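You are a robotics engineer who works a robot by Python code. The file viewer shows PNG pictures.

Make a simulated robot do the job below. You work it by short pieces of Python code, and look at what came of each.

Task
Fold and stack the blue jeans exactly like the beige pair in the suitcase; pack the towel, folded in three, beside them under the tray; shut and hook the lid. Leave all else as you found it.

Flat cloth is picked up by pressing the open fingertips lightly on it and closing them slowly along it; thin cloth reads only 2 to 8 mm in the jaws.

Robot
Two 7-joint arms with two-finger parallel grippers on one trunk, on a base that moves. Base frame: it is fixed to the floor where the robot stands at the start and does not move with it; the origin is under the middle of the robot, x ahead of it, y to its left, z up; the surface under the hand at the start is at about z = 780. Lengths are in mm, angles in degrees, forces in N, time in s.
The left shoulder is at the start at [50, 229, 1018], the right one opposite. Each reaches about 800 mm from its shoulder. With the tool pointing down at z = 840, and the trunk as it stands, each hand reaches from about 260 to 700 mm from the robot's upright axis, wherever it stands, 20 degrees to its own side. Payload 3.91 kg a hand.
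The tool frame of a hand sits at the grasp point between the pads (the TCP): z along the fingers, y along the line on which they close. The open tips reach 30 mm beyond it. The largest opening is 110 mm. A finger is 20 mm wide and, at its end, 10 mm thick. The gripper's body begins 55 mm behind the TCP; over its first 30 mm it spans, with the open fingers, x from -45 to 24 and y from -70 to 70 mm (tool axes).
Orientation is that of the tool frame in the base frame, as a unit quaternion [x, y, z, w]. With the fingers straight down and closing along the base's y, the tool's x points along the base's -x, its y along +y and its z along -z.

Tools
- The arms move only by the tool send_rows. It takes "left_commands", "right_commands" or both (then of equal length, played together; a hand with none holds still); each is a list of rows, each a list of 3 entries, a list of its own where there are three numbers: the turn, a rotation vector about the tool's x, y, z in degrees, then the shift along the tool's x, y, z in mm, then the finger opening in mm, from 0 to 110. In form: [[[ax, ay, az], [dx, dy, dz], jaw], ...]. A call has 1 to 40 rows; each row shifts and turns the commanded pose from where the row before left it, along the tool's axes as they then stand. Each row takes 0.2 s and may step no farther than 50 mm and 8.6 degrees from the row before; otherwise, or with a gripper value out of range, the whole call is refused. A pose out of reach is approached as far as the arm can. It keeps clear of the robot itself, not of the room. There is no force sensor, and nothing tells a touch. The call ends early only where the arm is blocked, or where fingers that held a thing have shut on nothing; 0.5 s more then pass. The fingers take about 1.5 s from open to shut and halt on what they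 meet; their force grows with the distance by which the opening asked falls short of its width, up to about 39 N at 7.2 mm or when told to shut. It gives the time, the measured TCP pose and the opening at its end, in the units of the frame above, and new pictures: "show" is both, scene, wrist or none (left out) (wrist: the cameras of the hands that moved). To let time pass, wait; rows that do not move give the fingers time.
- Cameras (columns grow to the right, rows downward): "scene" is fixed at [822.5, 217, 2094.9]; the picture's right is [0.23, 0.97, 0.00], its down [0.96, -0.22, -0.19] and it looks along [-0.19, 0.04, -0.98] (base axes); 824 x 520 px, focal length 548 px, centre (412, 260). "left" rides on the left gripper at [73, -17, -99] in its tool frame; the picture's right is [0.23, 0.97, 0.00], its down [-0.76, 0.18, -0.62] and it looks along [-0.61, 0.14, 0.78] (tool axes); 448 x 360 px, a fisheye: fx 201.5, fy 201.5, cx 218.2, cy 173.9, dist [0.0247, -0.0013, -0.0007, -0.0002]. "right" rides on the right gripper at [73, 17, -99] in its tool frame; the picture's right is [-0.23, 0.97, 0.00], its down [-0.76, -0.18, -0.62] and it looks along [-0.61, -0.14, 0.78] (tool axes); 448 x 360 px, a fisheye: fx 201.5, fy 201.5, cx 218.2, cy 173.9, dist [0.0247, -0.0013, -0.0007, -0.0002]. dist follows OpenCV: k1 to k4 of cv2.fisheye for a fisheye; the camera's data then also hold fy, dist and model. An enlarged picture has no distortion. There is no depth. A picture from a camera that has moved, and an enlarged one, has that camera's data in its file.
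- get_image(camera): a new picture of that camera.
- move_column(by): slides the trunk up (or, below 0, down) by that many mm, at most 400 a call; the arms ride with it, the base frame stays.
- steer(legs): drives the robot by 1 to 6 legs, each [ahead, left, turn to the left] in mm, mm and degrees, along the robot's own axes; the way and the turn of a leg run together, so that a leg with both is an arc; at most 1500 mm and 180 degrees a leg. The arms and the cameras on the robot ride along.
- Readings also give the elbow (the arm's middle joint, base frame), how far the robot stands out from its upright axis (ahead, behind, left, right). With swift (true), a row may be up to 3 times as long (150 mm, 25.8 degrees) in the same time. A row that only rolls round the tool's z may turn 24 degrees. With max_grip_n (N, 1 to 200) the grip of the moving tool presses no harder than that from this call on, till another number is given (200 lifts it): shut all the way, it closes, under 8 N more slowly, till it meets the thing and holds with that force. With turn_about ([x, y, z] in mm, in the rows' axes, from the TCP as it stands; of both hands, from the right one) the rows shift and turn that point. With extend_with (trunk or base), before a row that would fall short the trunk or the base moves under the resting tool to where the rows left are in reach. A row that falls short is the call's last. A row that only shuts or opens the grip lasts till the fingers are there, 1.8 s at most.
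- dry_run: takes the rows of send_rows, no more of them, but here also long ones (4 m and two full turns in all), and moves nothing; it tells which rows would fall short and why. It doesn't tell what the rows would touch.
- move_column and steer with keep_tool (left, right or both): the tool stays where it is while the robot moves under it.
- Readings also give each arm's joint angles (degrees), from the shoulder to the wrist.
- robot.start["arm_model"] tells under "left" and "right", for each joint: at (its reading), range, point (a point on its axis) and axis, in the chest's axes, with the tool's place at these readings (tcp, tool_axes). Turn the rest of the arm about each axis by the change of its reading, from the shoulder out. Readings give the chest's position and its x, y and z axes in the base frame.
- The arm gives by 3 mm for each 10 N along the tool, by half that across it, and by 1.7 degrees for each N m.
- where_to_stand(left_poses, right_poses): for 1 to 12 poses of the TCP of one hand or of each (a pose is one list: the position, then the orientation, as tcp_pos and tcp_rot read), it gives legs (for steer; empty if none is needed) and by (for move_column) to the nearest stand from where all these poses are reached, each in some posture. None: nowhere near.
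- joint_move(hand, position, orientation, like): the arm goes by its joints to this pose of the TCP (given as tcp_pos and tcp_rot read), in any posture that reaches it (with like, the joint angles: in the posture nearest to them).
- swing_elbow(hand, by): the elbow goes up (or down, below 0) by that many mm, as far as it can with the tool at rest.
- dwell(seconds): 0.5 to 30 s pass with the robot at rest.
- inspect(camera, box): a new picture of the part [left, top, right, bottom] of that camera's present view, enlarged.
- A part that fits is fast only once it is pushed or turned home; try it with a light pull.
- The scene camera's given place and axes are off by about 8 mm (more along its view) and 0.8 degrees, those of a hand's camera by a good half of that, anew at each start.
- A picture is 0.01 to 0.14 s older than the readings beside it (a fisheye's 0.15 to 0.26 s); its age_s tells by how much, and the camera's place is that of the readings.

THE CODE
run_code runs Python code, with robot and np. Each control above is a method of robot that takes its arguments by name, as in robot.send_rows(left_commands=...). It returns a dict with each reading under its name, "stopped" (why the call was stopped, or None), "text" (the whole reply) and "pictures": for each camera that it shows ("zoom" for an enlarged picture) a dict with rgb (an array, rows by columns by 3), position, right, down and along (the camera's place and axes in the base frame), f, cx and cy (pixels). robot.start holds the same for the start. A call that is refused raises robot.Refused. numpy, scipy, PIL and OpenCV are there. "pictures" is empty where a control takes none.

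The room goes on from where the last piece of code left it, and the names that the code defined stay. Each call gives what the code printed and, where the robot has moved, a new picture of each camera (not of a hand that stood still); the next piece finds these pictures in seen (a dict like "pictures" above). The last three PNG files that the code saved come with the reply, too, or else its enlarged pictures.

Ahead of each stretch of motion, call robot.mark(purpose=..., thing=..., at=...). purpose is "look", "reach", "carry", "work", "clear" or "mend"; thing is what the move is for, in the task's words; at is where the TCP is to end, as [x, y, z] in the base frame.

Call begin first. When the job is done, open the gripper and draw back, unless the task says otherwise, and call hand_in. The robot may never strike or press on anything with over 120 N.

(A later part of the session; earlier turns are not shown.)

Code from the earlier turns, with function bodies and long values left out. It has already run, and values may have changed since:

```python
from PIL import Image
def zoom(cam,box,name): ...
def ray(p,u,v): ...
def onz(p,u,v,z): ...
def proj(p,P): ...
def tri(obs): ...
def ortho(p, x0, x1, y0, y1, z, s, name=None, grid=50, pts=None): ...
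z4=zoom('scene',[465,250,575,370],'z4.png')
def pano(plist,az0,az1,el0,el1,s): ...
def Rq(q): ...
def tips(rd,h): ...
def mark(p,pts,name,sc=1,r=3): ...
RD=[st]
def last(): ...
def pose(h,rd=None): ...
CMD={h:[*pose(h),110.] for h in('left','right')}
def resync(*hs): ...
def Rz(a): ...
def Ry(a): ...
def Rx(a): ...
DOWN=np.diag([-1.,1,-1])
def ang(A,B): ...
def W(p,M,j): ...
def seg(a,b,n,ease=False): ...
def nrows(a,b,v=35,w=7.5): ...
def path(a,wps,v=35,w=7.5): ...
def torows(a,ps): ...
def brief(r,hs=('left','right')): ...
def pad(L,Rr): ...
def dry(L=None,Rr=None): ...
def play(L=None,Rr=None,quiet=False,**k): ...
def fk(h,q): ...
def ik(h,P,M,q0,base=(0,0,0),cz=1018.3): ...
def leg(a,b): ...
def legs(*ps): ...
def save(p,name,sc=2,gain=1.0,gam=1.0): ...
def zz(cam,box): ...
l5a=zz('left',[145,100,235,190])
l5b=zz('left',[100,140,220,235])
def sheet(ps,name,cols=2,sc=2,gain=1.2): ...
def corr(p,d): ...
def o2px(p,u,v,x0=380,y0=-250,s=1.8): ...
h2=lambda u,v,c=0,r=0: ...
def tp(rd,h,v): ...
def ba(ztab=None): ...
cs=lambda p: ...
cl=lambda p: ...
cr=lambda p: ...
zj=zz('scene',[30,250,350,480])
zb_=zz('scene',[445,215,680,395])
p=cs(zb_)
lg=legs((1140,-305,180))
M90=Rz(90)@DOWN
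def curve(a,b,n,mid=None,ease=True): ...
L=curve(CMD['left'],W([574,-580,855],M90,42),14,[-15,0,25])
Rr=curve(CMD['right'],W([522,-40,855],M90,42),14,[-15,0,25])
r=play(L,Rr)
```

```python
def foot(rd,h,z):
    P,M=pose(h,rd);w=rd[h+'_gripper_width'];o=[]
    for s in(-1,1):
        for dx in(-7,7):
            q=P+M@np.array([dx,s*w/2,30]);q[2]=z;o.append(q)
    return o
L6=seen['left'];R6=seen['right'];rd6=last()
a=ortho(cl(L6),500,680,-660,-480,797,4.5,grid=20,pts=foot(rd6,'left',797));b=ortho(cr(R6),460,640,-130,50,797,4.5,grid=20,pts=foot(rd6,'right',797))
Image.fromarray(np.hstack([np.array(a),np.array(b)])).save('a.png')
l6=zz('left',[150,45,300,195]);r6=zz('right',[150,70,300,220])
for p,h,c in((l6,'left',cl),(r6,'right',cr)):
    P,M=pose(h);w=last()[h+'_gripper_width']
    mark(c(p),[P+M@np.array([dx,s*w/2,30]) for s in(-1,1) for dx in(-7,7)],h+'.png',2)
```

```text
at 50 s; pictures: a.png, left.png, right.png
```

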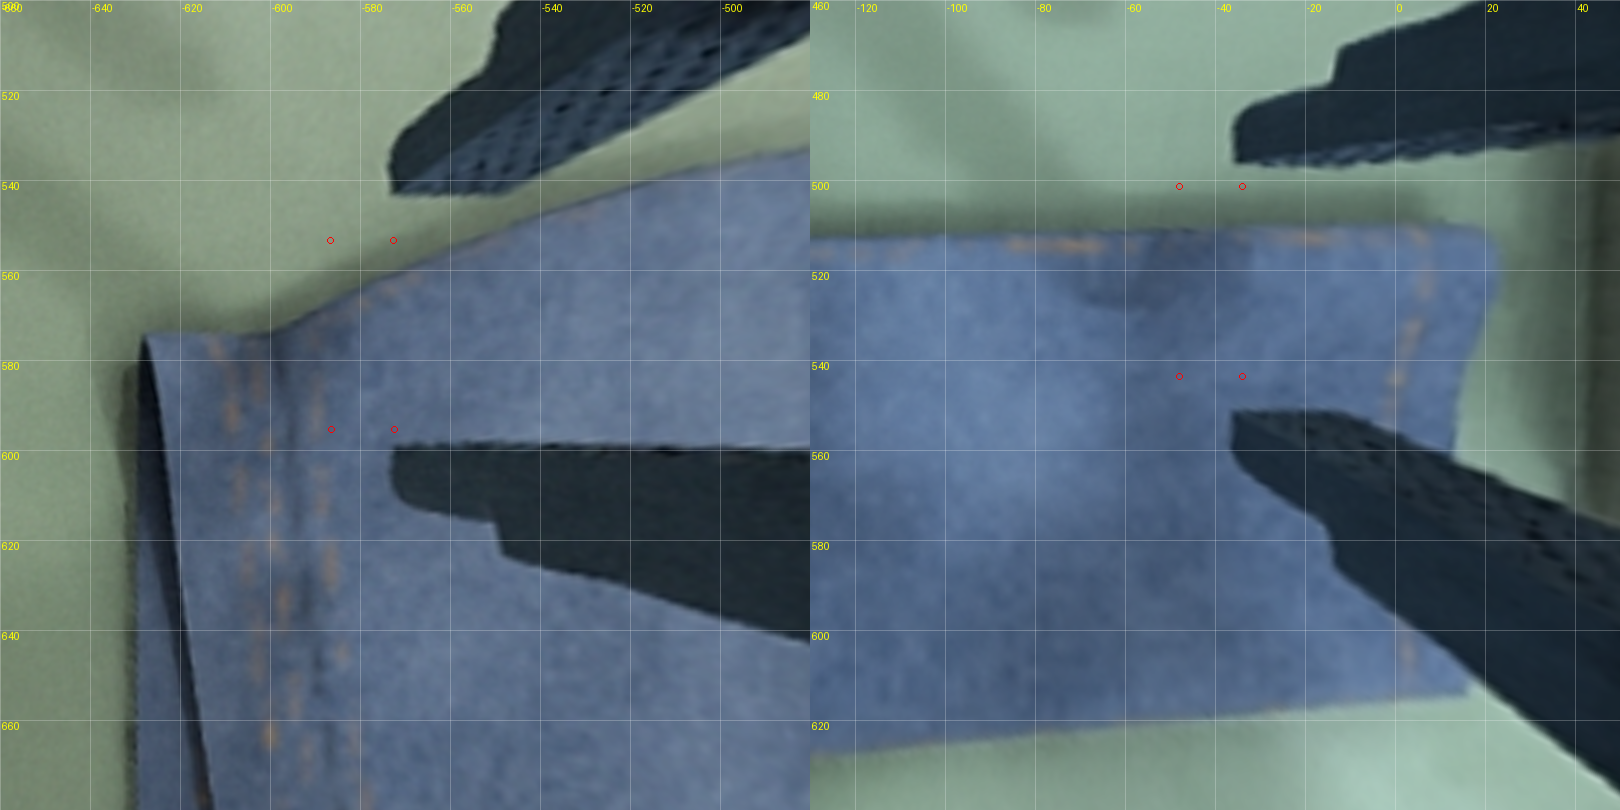

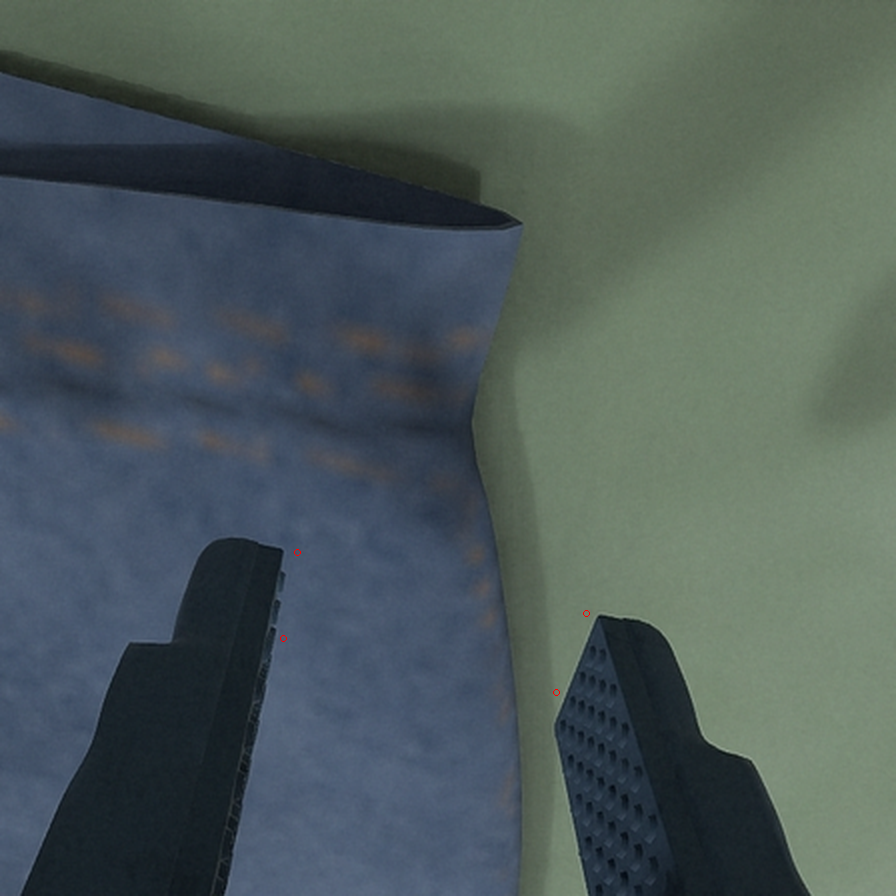

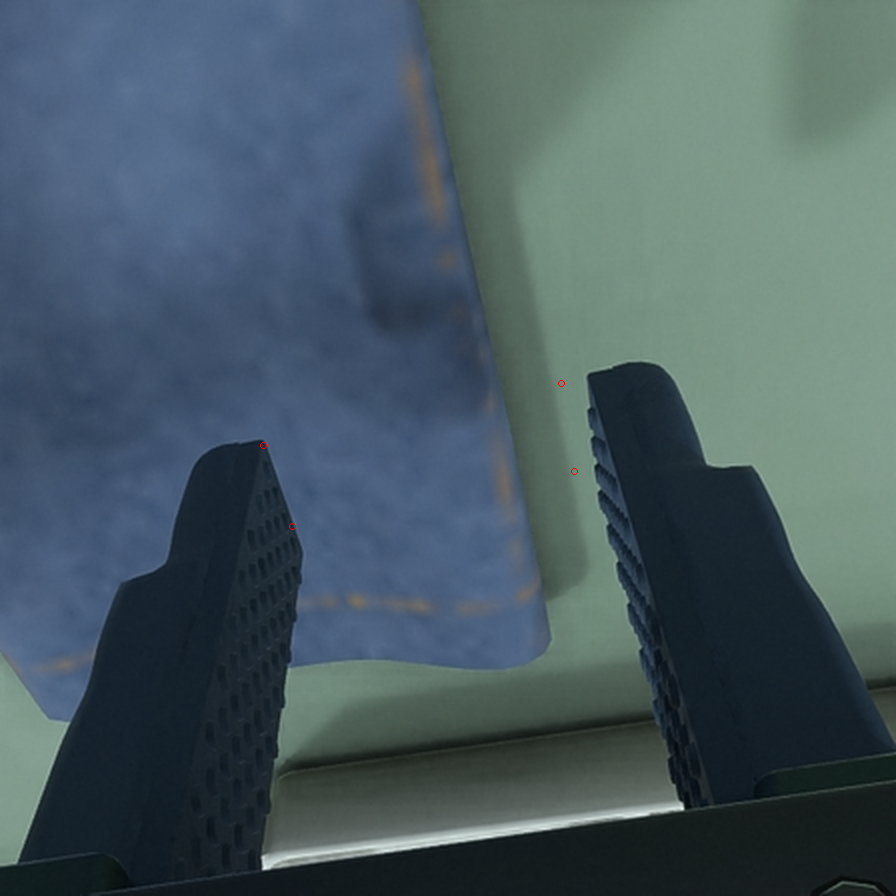

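```python
def mv(h,d=(0,0,0),j=None,M=None,a=None):
    a=a or CMD[h];return W(a[0]+np.array(d,float),a[1] if M is None else M,a[2] if j is None else j)
L=[W([573,-580,z],M90,42) for z in(838,826,819,815)];Rr=[W([520,-40,z],M90,42) for z in(838,826,819,815)]
r=play(L,Rr)
```

```text
t 51.4 stopped None base [1134.9, -316.5, 180.0] chest [1139.0, -313.6, 1018.0]
left [ 572.9 -580.2  818.9] err [-0.1 -0.2  3.9] aerr 0.3 jaw 42.0 elb [834.9, -724.0, 1024.1] q [91.8, 39.5, -95.1, 71.8, 92.8, -86.9, -57.5]
right [520.3 -40.  817. ] err [0.3 0.  2. ] aerr 0.3 jaw 42.2 elb [806.9, 43.9, 1043.0] q [96.4, 27.8, -108.5, 49.8, -75.5, 81.9, -70.1]
at 51 s; pictures: scene, right, left
```

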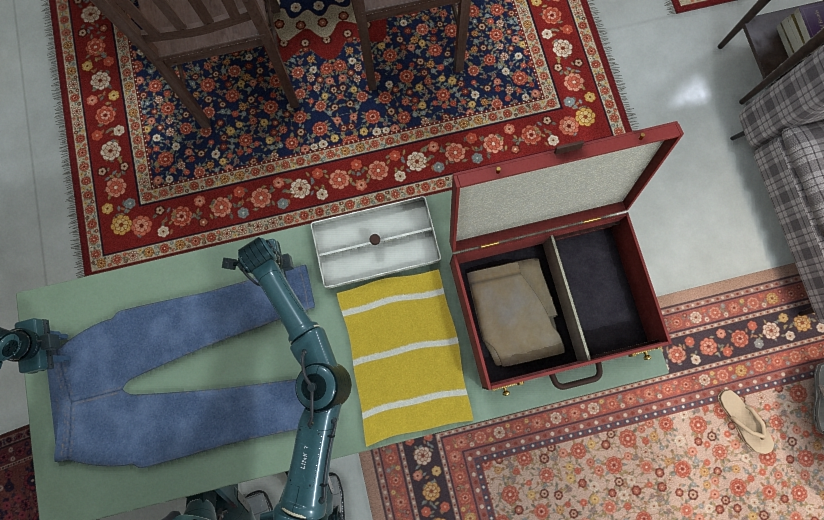

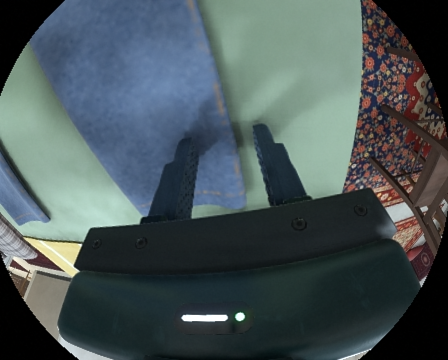

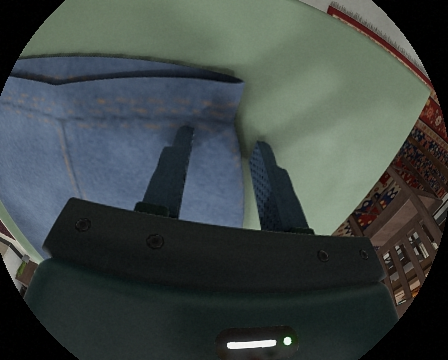

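```python
robot.mark(purpose='work',thing='blue jeans: pinch the seam and fold leg on leg',at=[875,-40,850])
js=[36,30,24,18,12,6,0,0,0]
L=[W([573+0.38*(42-max(j,4)),-580,816.5],M90,j) for j in js];Rr=[W([520+0.38*(42-max(j,4)),-40,815],M90,j) for j in js]
r=play(L,Rr)
sheet([zz('left',[150,45,300,195]),zz('right',[150,70,300,220])],'a.png',gain=1.3)
```

```text
t 58.5 stopped None base [1134.9, -316.5, 180.0] chest [1138.8, -313.6, 1017.7]
left [ 586.4 -580.   819.4] err [-1.   0.   2.9] aerr 0.3 jaw 6.0 elb [844.1, -735.1, 1024.0] q [91.9, 42.1, -94.8, 76.9, 92.4, -86.7, -55.2]
right [534.4 -40.5 816.8] err [-0.  -0.5  1.8] aerr 0.4 jaw 6.2 elb [815.0, 60.0, 1047.0] q [97.5, 31.2, -108.7, 56.8, -76.2, 81.0, -66.8]
at 59 s; pictures: scene, right, left, a.png
```

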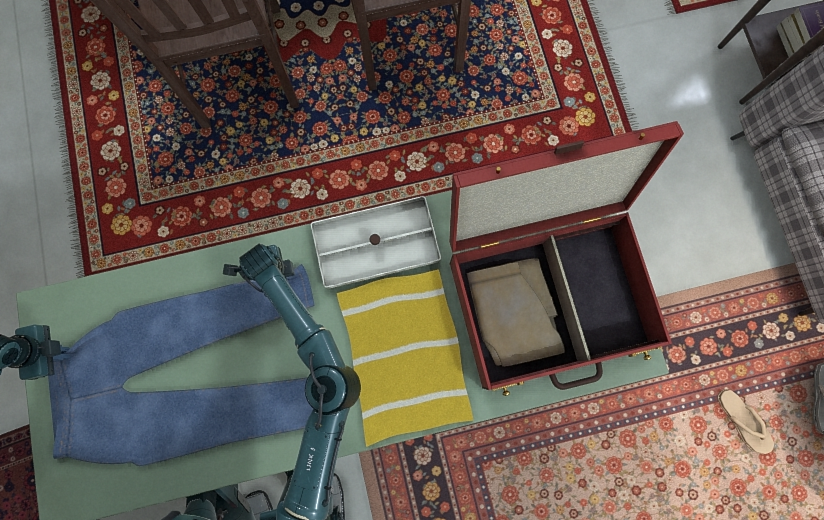

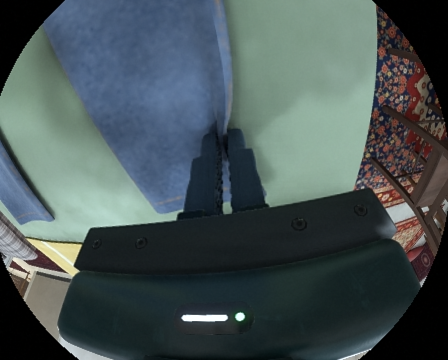

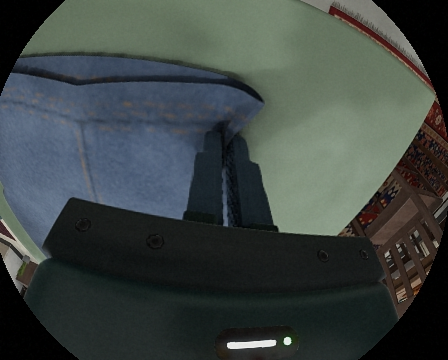

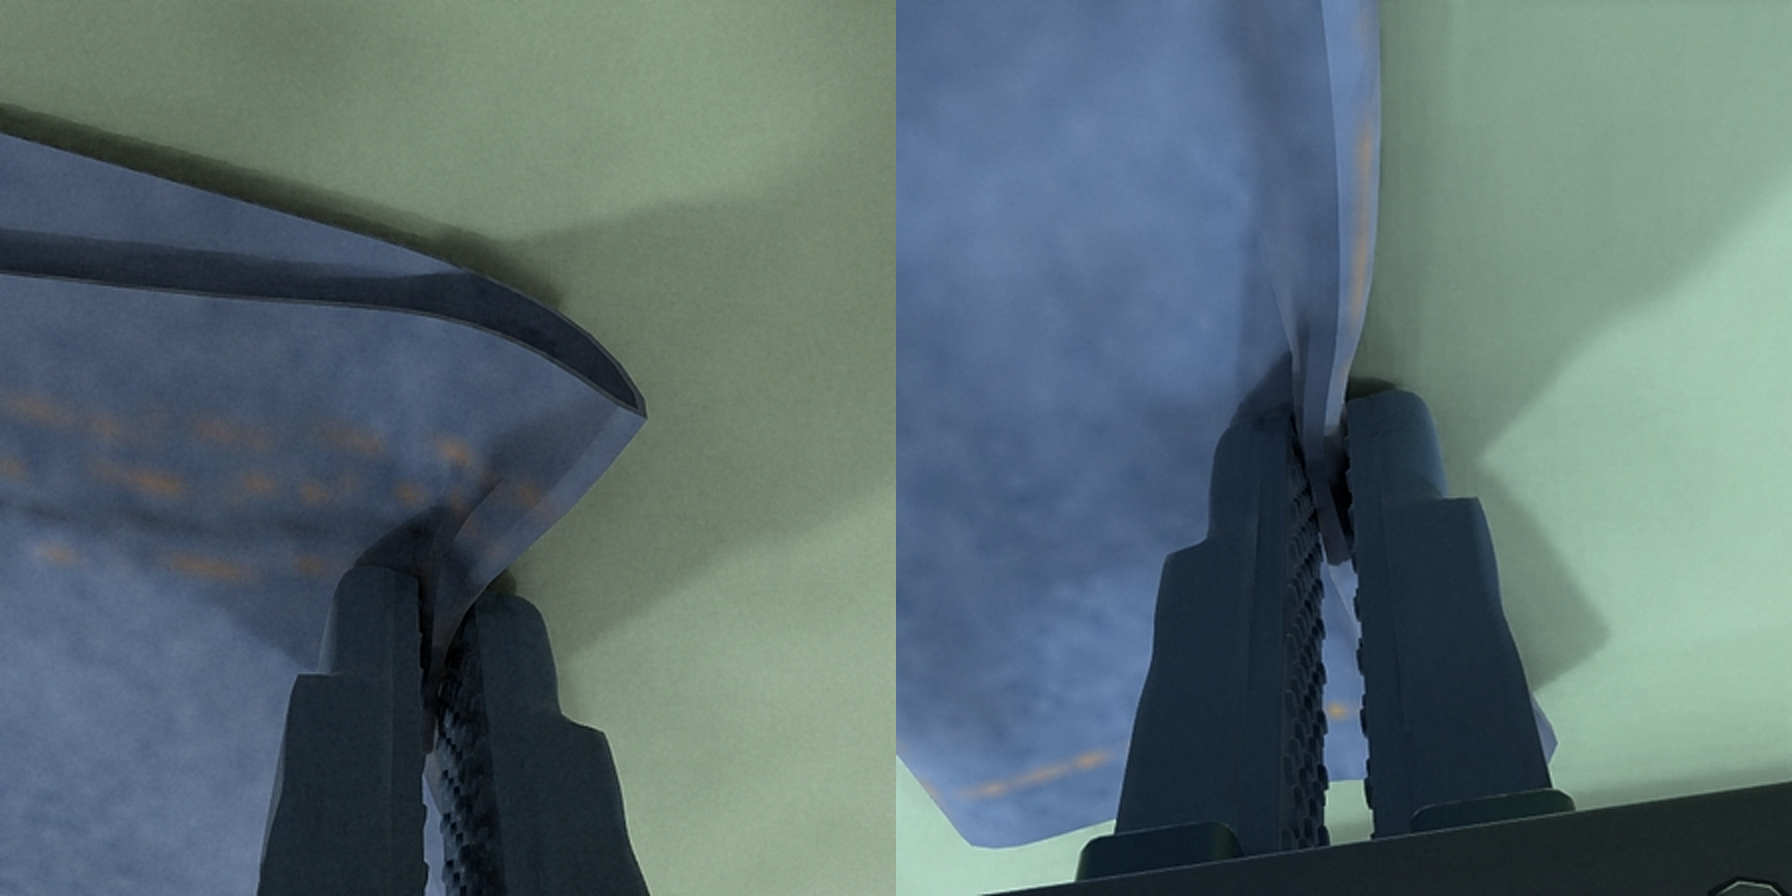

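```python
def T(tip,M,j): return W(np.array(tip,float)-M@np.array([0,0,30.]),M,j)
def tipof(w): return w[0]+w[1]@np.array([0,0,30.])
n=9
L=[];Rr=[]
for i in range(1,n+1):
    t=i/n; t=0.5*t+0.5*(3*t*t-2*t**3); M=Ry(8*t*t)@M90; b=4*t*(1-t)
    L.append(T([587.4+100*t-4*b,-580,787+102*t+4*b],M,0)); Rr.append(T([534.4+156*t-6*b,-40,786+156*t+6*b],M,0))
dry(L,Rr)
r=play(L,Rr)
```

```text
every row is in reach
t 60.8 stopped None base [1134.9, -316.5, 180.0] chest [1137.9, -313.6, 1019.0]
left [ 691.9 -580.1  919. ] err [ 0.3 -0.1  0.3] aerr 0.2 jaw 5.5 elb [919.0, -799.9, 1060.9] q [104.0, 59.8, -90.7, 110.4, 94.5, -92.9, -39.2]
right [695.2 -41.2 971.5] err [ 0.6 -1.2 -0.2] aerr 0.2 jaw 3.4 elb [932.0, 166.9, 1112.1] q [122.2, 57.7, -104.2, 106.8, -75.8, 92.7, -42.2]
at 61 s; pictures: scene, right, left
```

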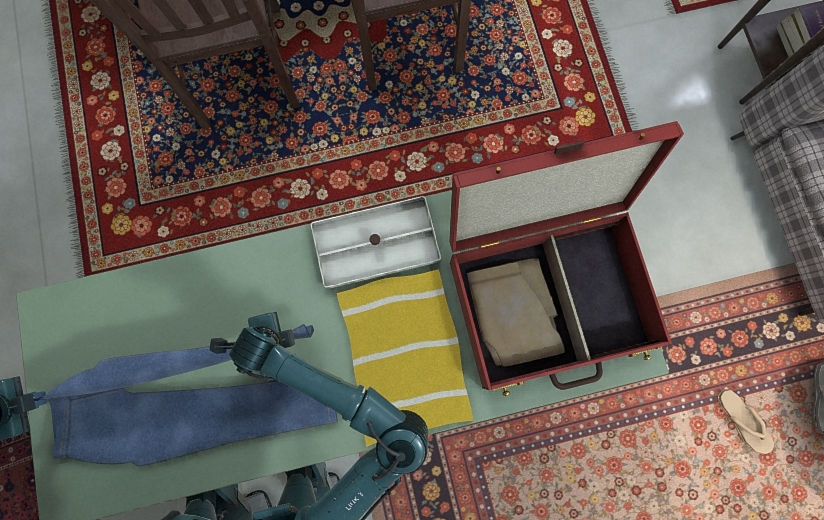

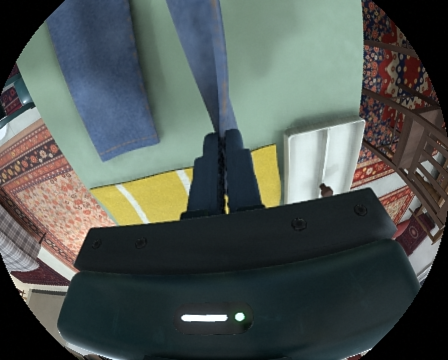

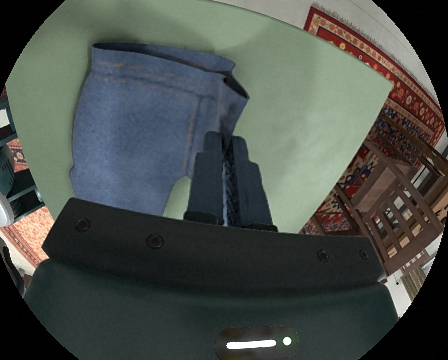

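```python
zj2=zz('scene',[20,280,350,490])
ortho(cs(zj2),560,930,-700,60,795,2.1,'a.png',grid=50)
sheet([zz('left',[130,30,290,190]),zz('right',[150,60,300,210])],'b.png',gain=1.3)
r=robot.steer(legs=[[-140,0,0]],keep_tool='both');RD.append(r);brief(r);print(r['text'][-200:])
```

```text
t 65.2 stopped None base [1275.7, -311.3, 180.0] chest [1274.1, -314.1, 1018.4]
left [ 687.7 -579.9  918.9] err [-3.9  0.1  0.2] aerr 0.3 jaw 5.5 elb [975.0, -723.9, 1064.9] q [100.8, 39.4, -91.6, 71.5, 92.2, -90.8, -57.8]
right [690.4 -40.8 971. ] err [-4.2 -0.8 -0.7] aerr 0.0 jaw 3.4 elb [986.0, 87.0, 1119.0] q [114.1, 36.9, -105.9, 67.7, -75.8, 89.6, -61.2]
, y, heading: [1275.7, -311.3, 180.0]
stands out: [640.0, 300.0, 470.0, 470.0]
chest position: [1274.1, -314.1, 1018.4]
chest axes: [[-1.0, 0.0019, -0.0001], [-0.0019, -1.0, 0.0], [-0.0001, 0.0, 1.0]]
at 66 s; pictures: scene, right, left, a.png, b.png
```

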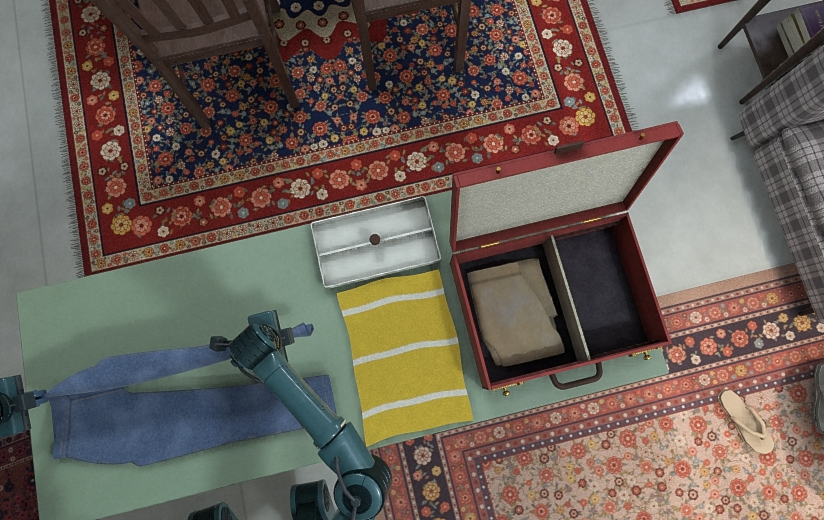

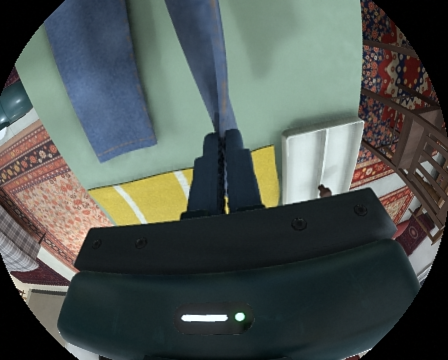

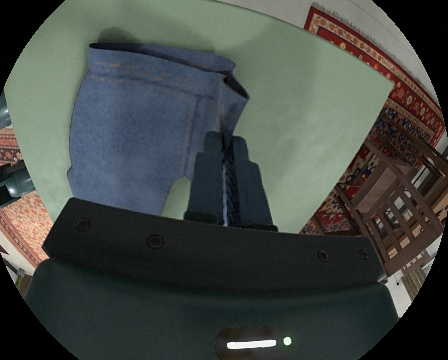

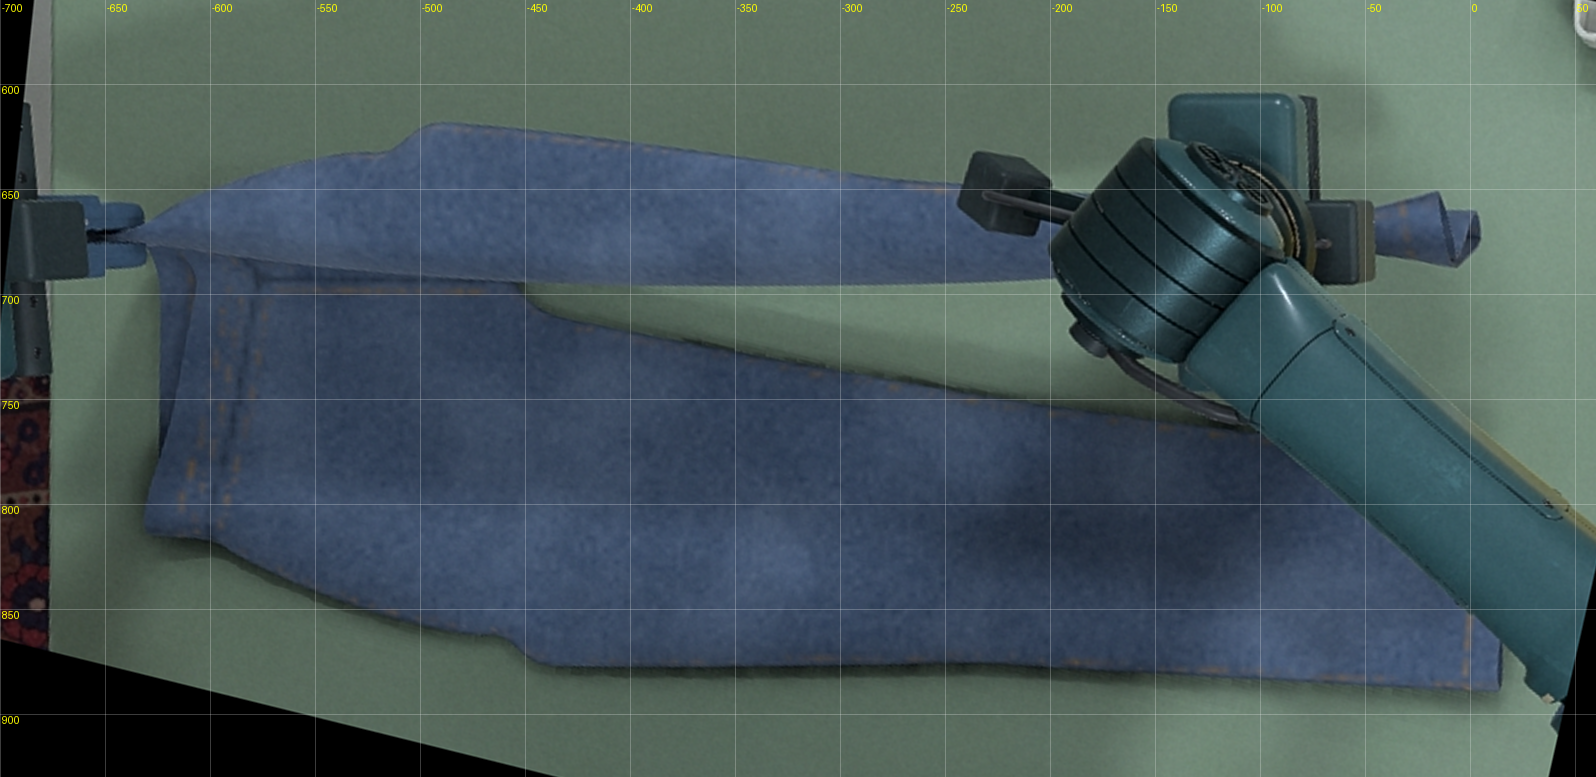

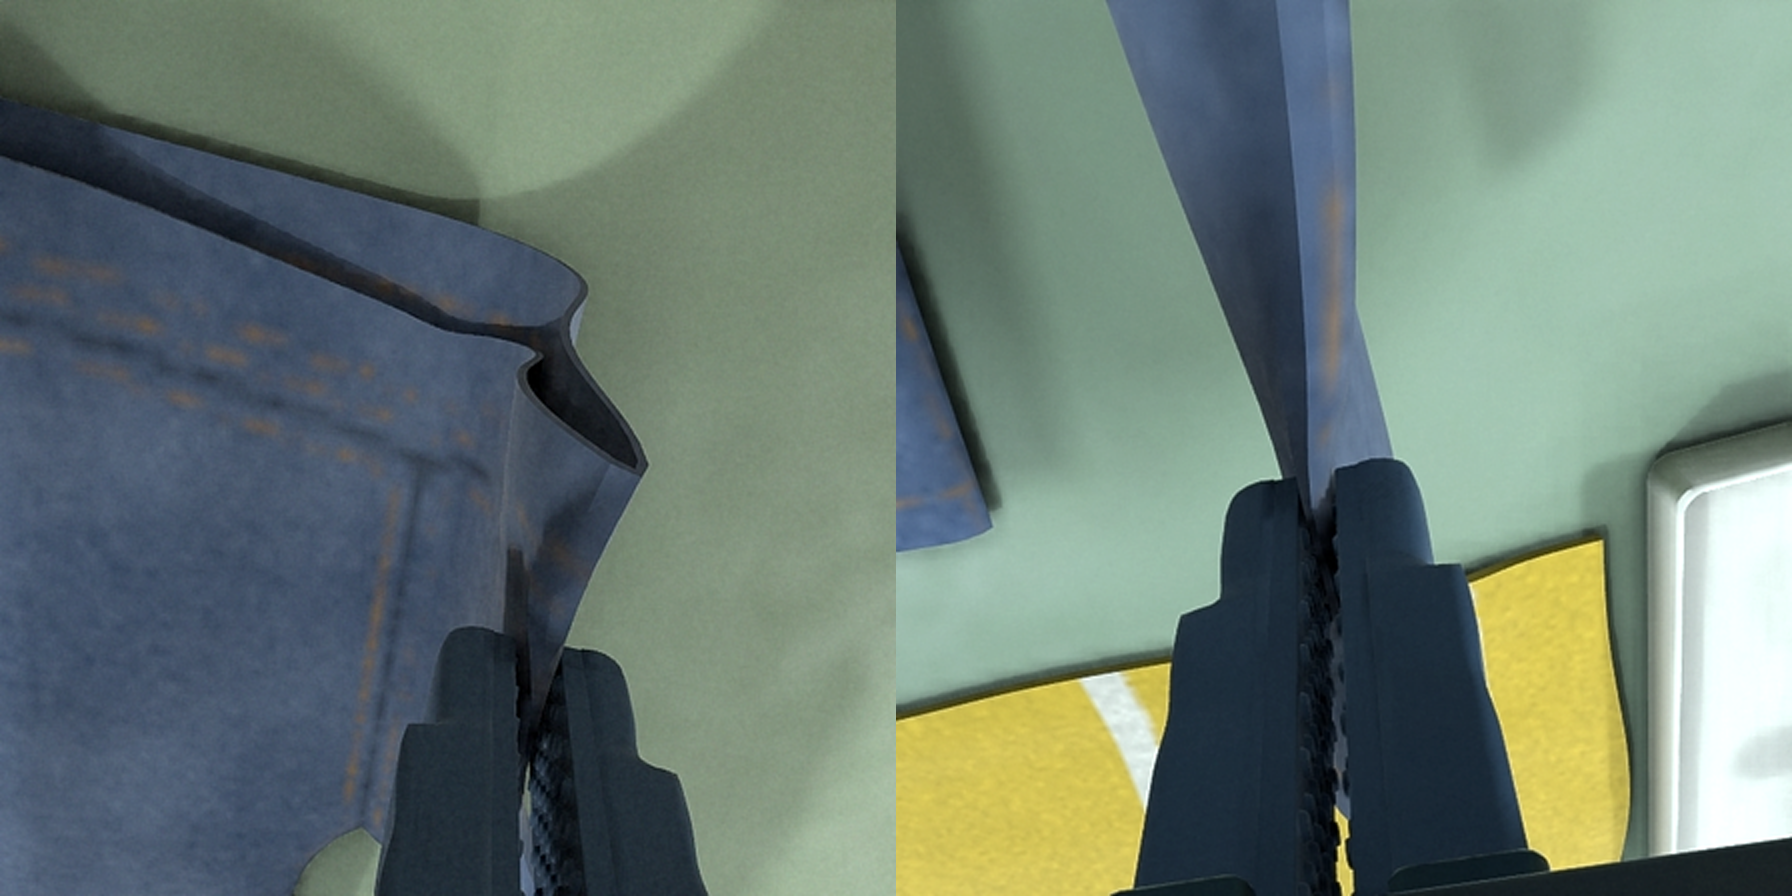

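```python
resync()
from scipy.interpolate import PchipInterpolator
def spl(keys,n,ease=True):
    k=np.array(keys,float);t=np.linspace(0,1,len(k));f=PchipInterpolator(t,k)
    s=np.arange(1,n+1)/n
    if ease: s=0.5*s+0.5*(3*s*s-2*s**3)
    return f(s)
tl=tipof(CMD['left']);tr=tipof(CMD['right'])
kl=spl([[*tl,8],[722,-581,887,20],[757,-582,869,33],[787,-582,843,44],[808,-582,818,50]],12)
kr=spl([[*tr,8],[738,-42,922,20],[785,-43,893,33],[832,-43,858,44],[868,-43,818,50]],12)
L=[T(k[:3],Ry(k[3])@M90,0) for k in kl];Rr=[T(k[:3],Ry(k[3])@M90,0) for k in kr]
d=dry(L,Rr)
if 'every row is in reach' in d['text']: r=play(L,Rr)
zj2=zz('scene',[20,280,350,490])
ortho(cs(zj2),620,950,-700,60,800,2.1,'a.png',grid=50)
```

```text
right hand would fall short: row 10, 11, 12 (row 10: joint 4 at its end (1 is at the shoulder); short by 13.0 mm and 1.0 degrees; the last pose is in reach with the trunk moved by 100.0 mm; with extend_with the robot looks for a place from which the rows are in reach)
at 66 s; pictures: scene, a.png
```

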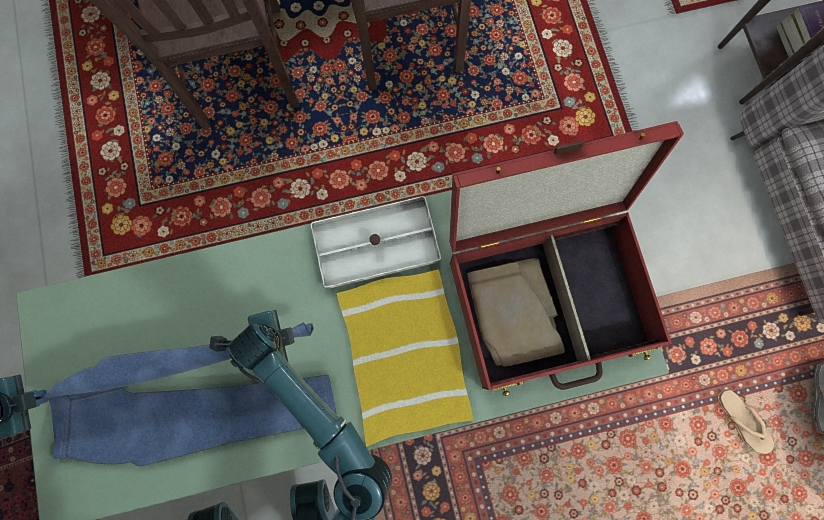

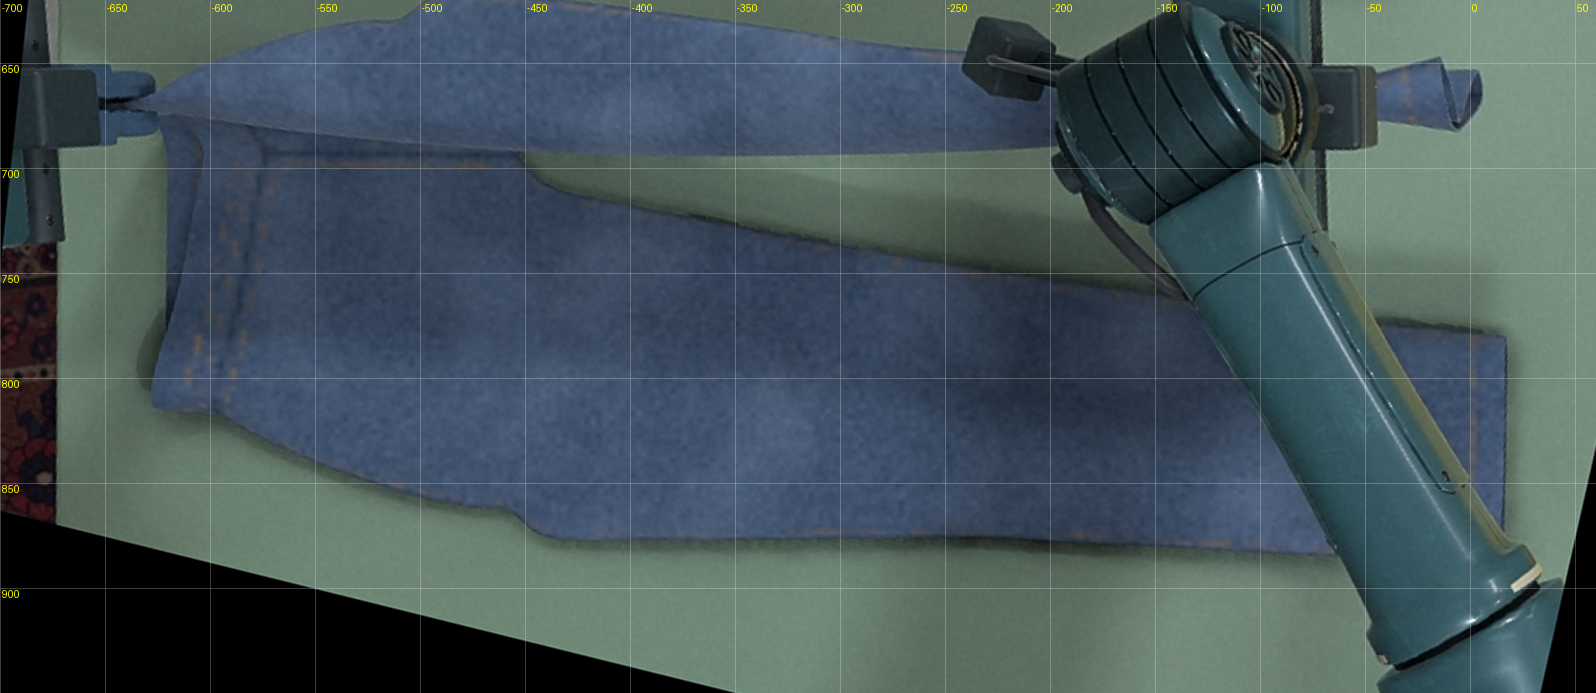

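```python
def base(): 
    r=last();c=r['chest position'];a=r['chest axes'][0];return (c[0],c[1],np.degrees(np.arctan2(a[1],a[0]))),c[2]
b,cz=base()
for dz in(0,100,140):
    q=last()['right_joint angles']
    for w in Rr[::3]+[Rr[-1],mv('right',(30,0,30),a=Rr[-1])]:
        q,e,pts=ik('right',w[0],w[1],q,b,cz+dz)
        print(dz,q.round(),round(e,1),pts[3].round())
```

```text
0 [ 115.   41. -106.   75.  -78.   87.  -58.] 0.0 [ 998.  103. 1119.]
0 [ 117.   56. -106.  103.  -90.   77.  -42.] 0.0 [1052.  160. 1101.]
0 [ 113.   71. -108.  131. -116.   70.  -25.] 0.0 [1114.  202. 1060.]
0 [ 108.   79. -117.  143. -140.   65.  -14.] 13.2 [1152.  217. 1033.]
0 [ 109.   81. -126.  143. -149.   60.  -10.] 27.6 [1159.  218. 1029.]
0 [ 127.   86. -131.  143. -128.   61.  -25.] 55.8 [1186.  223. 1031.]
100 [ 106.   43. -109.   81.  -83.   76.  -54.] 0.0 [ 994.  113. 1180.]
100 [ 107.   57. -111.  107. -101.   67.  -37.] 0.0 [1045.  164. 1165.]
100 [  98.   70. -113.  130. -136.   61.  -15.] 0.0 [1101.  200. 1128.]
100 [  -6.   54.  -15.  139. -163.   70.  -42.] 4.0 [1226.  163.  932.]
100 [ -19.    9.   10.  139. -163.   71.  -91.] 11.7 [1305.  -31.  823.]
100 [ -20.   13.   10.  143. -163.   73.  -87.] 23.2 [1311.  -14.  829.]
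140 [ 103.   43. -111.   81.  -85.   71.  -53.] 0.0 [ 990.  113. 1204.]
140 [ 102.   56. -112.  106. -106.   62.  -35.] 0.0 [1040.  162. 1190.]
140 [  91.   68. -114.  127. -144.   58.  -11.] 0.0 [1093.  196. 1152.]
140 [ -16.   29.   -0.  134. -163.   68.  -70.] 12.5 [1280.   64.  891.]
140 [ -15.  -22.   24.  133. -163.   67. -126.] 9.3 [1283. -193.  873.]
140 [ -19.  -22.   23.  142. -163.   73. -124.] 6.9 [1302. -193.  878.]
at 66 s; pictures: none, as the robot has not moved
```

```python
kr=spl([[*tr,8],[738,-42,923,17],[783,-43,894,24],[831,-43,858,28],[868,-43,818,29]],12)
Rr=[T(k[:3],Ry(k[3])@M90,0) for k in kr]
d=dry(L+[T([816,-582,808],Ry(50)@M90,0),T([845,-582,835],Ry(50)@M90,0)],Rr+[T([878,-43,806],Ry(29)@M90,0),T([895,-43,835],Ry(26)@M90,0)])
if 'every row is in reach' in d['text']:
    r=play(L,Rr)
    zj2=zz('scene',[20,280,350,490])
    ortho(cs(zj2),620,950,-700,60,800,2.1,'a.png',grid=50)
```

```text
left hand would fall short: row 14 (row 14: joint 4 at its end (1 is at the shoulder); short by 11.0 mm and 0.0 degrees; the last pose is in reach with the trunk moved by 50.0 mm; with extend_with the robot looks for a place from which the rows are in reach)
at 66 s; pictures: scene
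```

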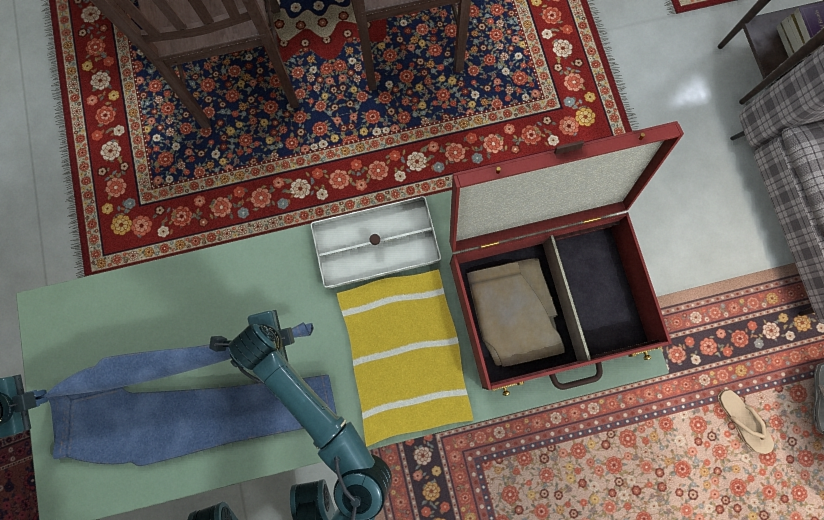

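```python
r=play(L,Rr)
zj2=zz('scene',[20,280,350,490])
ortho(cs(zj2),620,950,-700,60,800,2.1,'a.png',grid=50)
sheet([zz('left',[110,30,290,210]),zz('right',[120,30,300,210])],'b.png',gain=1.3)
```

```text
t 68.7 stopped None base [1275.8, -311.3, 180.0] chest [1274.2, -314.1, 1018.0]
left [ 831.4 -581.2  837.1] err [ 0.4  0.8 -0.2] aerr 0.2 jaw 3.6 elb [1127.1, -838.0, 1004.9] q [84.3, 75.4, -98.3, 137.9, 29.4, -64.6, -11.4]
right [883.2 -43.4 844.6] err [ 0.7 -0.4  0.4] aerr 0.2 jaw 3.4 elb [1132.0, 210.0, 1046.1] q [111.9, 75.1, -115.2, 138.6, -116.1, 70.9, -21.8]
at 69 s; pictures: scene, right, left, a.png, b.png
```

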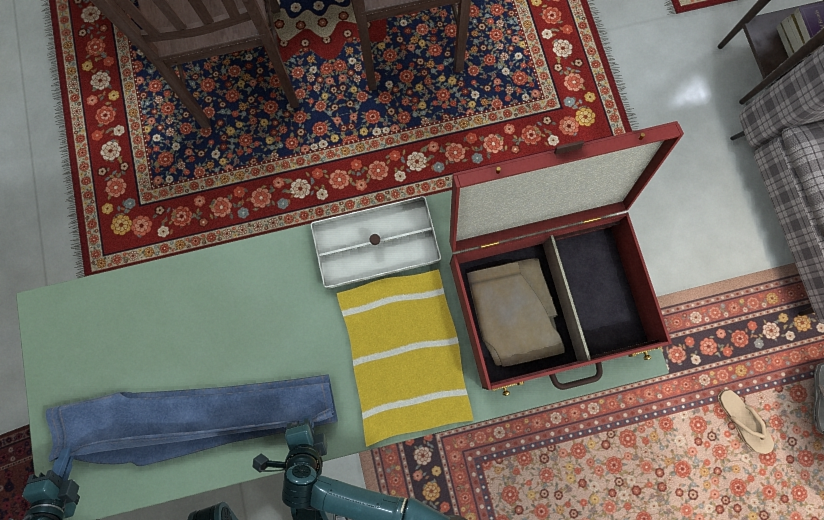

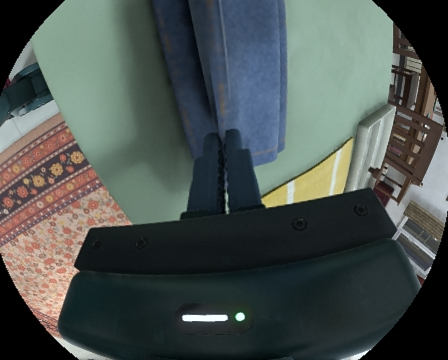

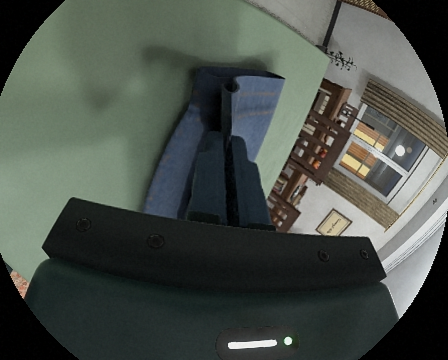

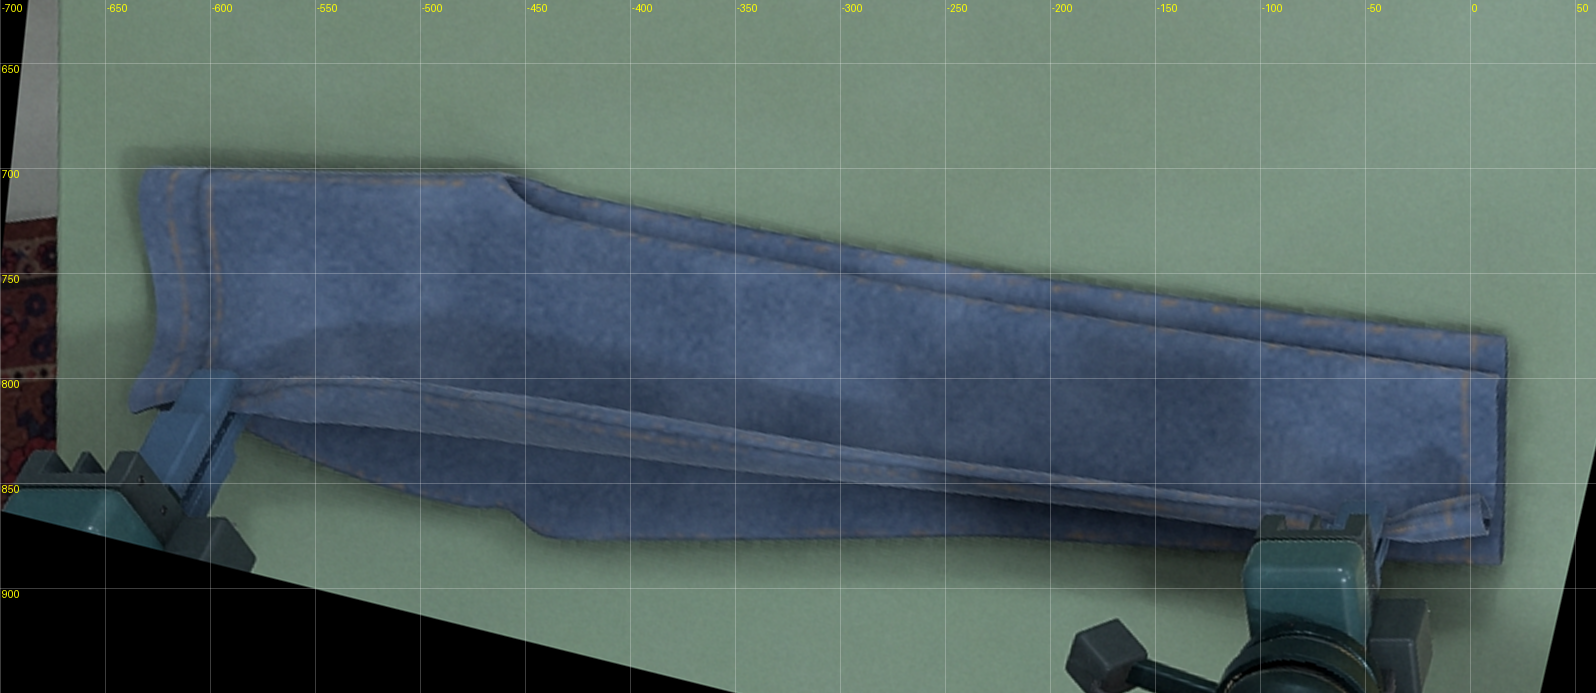

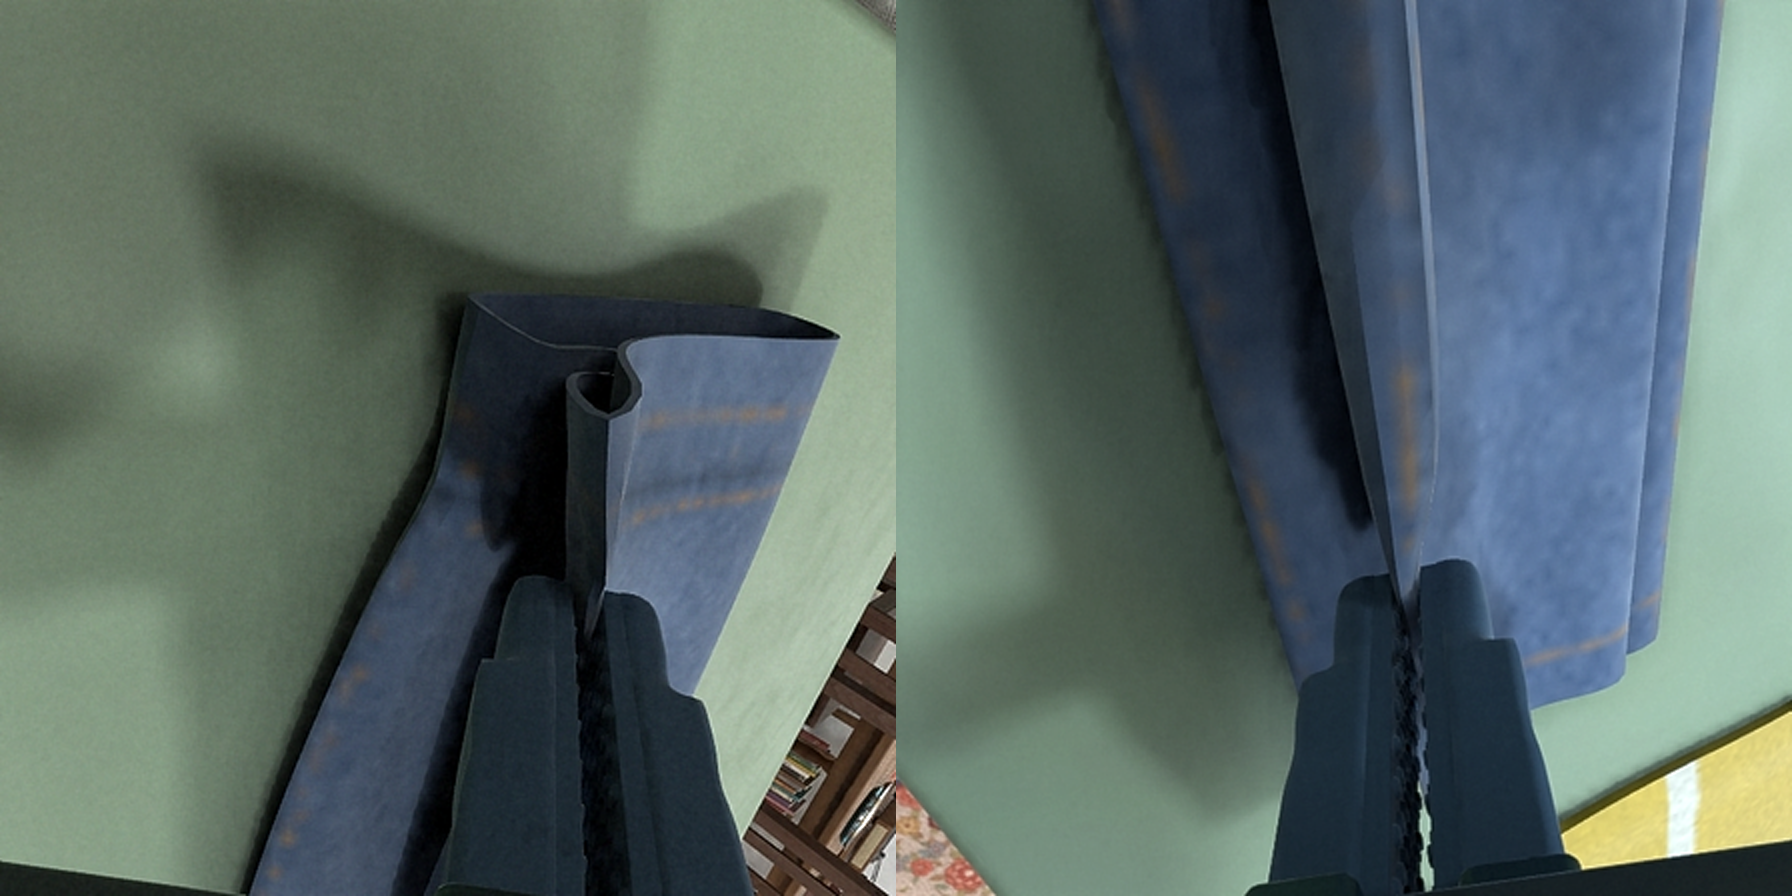

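```python
robot.mark(purpose='mend',thing='blue jeans: lay the top leg true on the lower one',at=[889,-42,832])
tl=tipof(CMD['left']);tr=tipof(CMD['right'])
ul=spl([[*tl,50],[760,-582,858,36],[712,-581,882,22]],6); ur=spl([[*tr,29],[815,-42,876,22],[752,-41,908,12]],6)
kl=spl([[712,-581,882,22],[735,-581,866,28],[762,-581,847,37],[786,-581,828,46],[806,-581,812,50]],11)
kr=spl([[752,-41,908,12],[768,-41,885,16],[806,-41,862,22],[842,-41,835,27],[868,-41,811,29]],11)
L=[T(k[:3],Ry(k[3])@M90,0) for k in np.vstack([ul,ul[-1:],kl])];Rr=[T(k[:3],Ry(k[3])@M90,0) for k in np.vstack([ur,ur[-1:],kr])]
d=dry(L,Rr)
if 'every row is in reach' in d['text']:
    r=play(L,Rr)
    zj2=zz('scene',[20,280,350,490])
    ortho(cs(zj2),620,950,-700,60,800,2.1,'a.png',grid=50)
    sheet([zz('left',[110,30,290,210]),zz('right',[120,30,300,210])],'b.png',gain=1.3)
```

```text
every row is in reach
t 73.0 stopped None base [1275.8, -311.3, 180.0] chest [1274.2, -314.0, 1018.2]
left [ 829.1 -580.4  831.8] err [0.1 0.6 0.5] aerr 0.5 jaw 3.6 elb [1124.0, -837.1, 1007.1] q [85.9, 74.9, -101.1, 137.2, 28.5, -63.5, -10.2]
right [883.3 -41.4 837.9] err [ 0.8 -0.4  0.7] aerr 0.2 jaw 3.4 elb [1133.0, 211.0, 1044.0] q [110.9, 75.5, -115.8, 138.5, -117.5, 70.1, -21.8]
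at 73 s; pictures: scene, right, left, a.png, b.png
```

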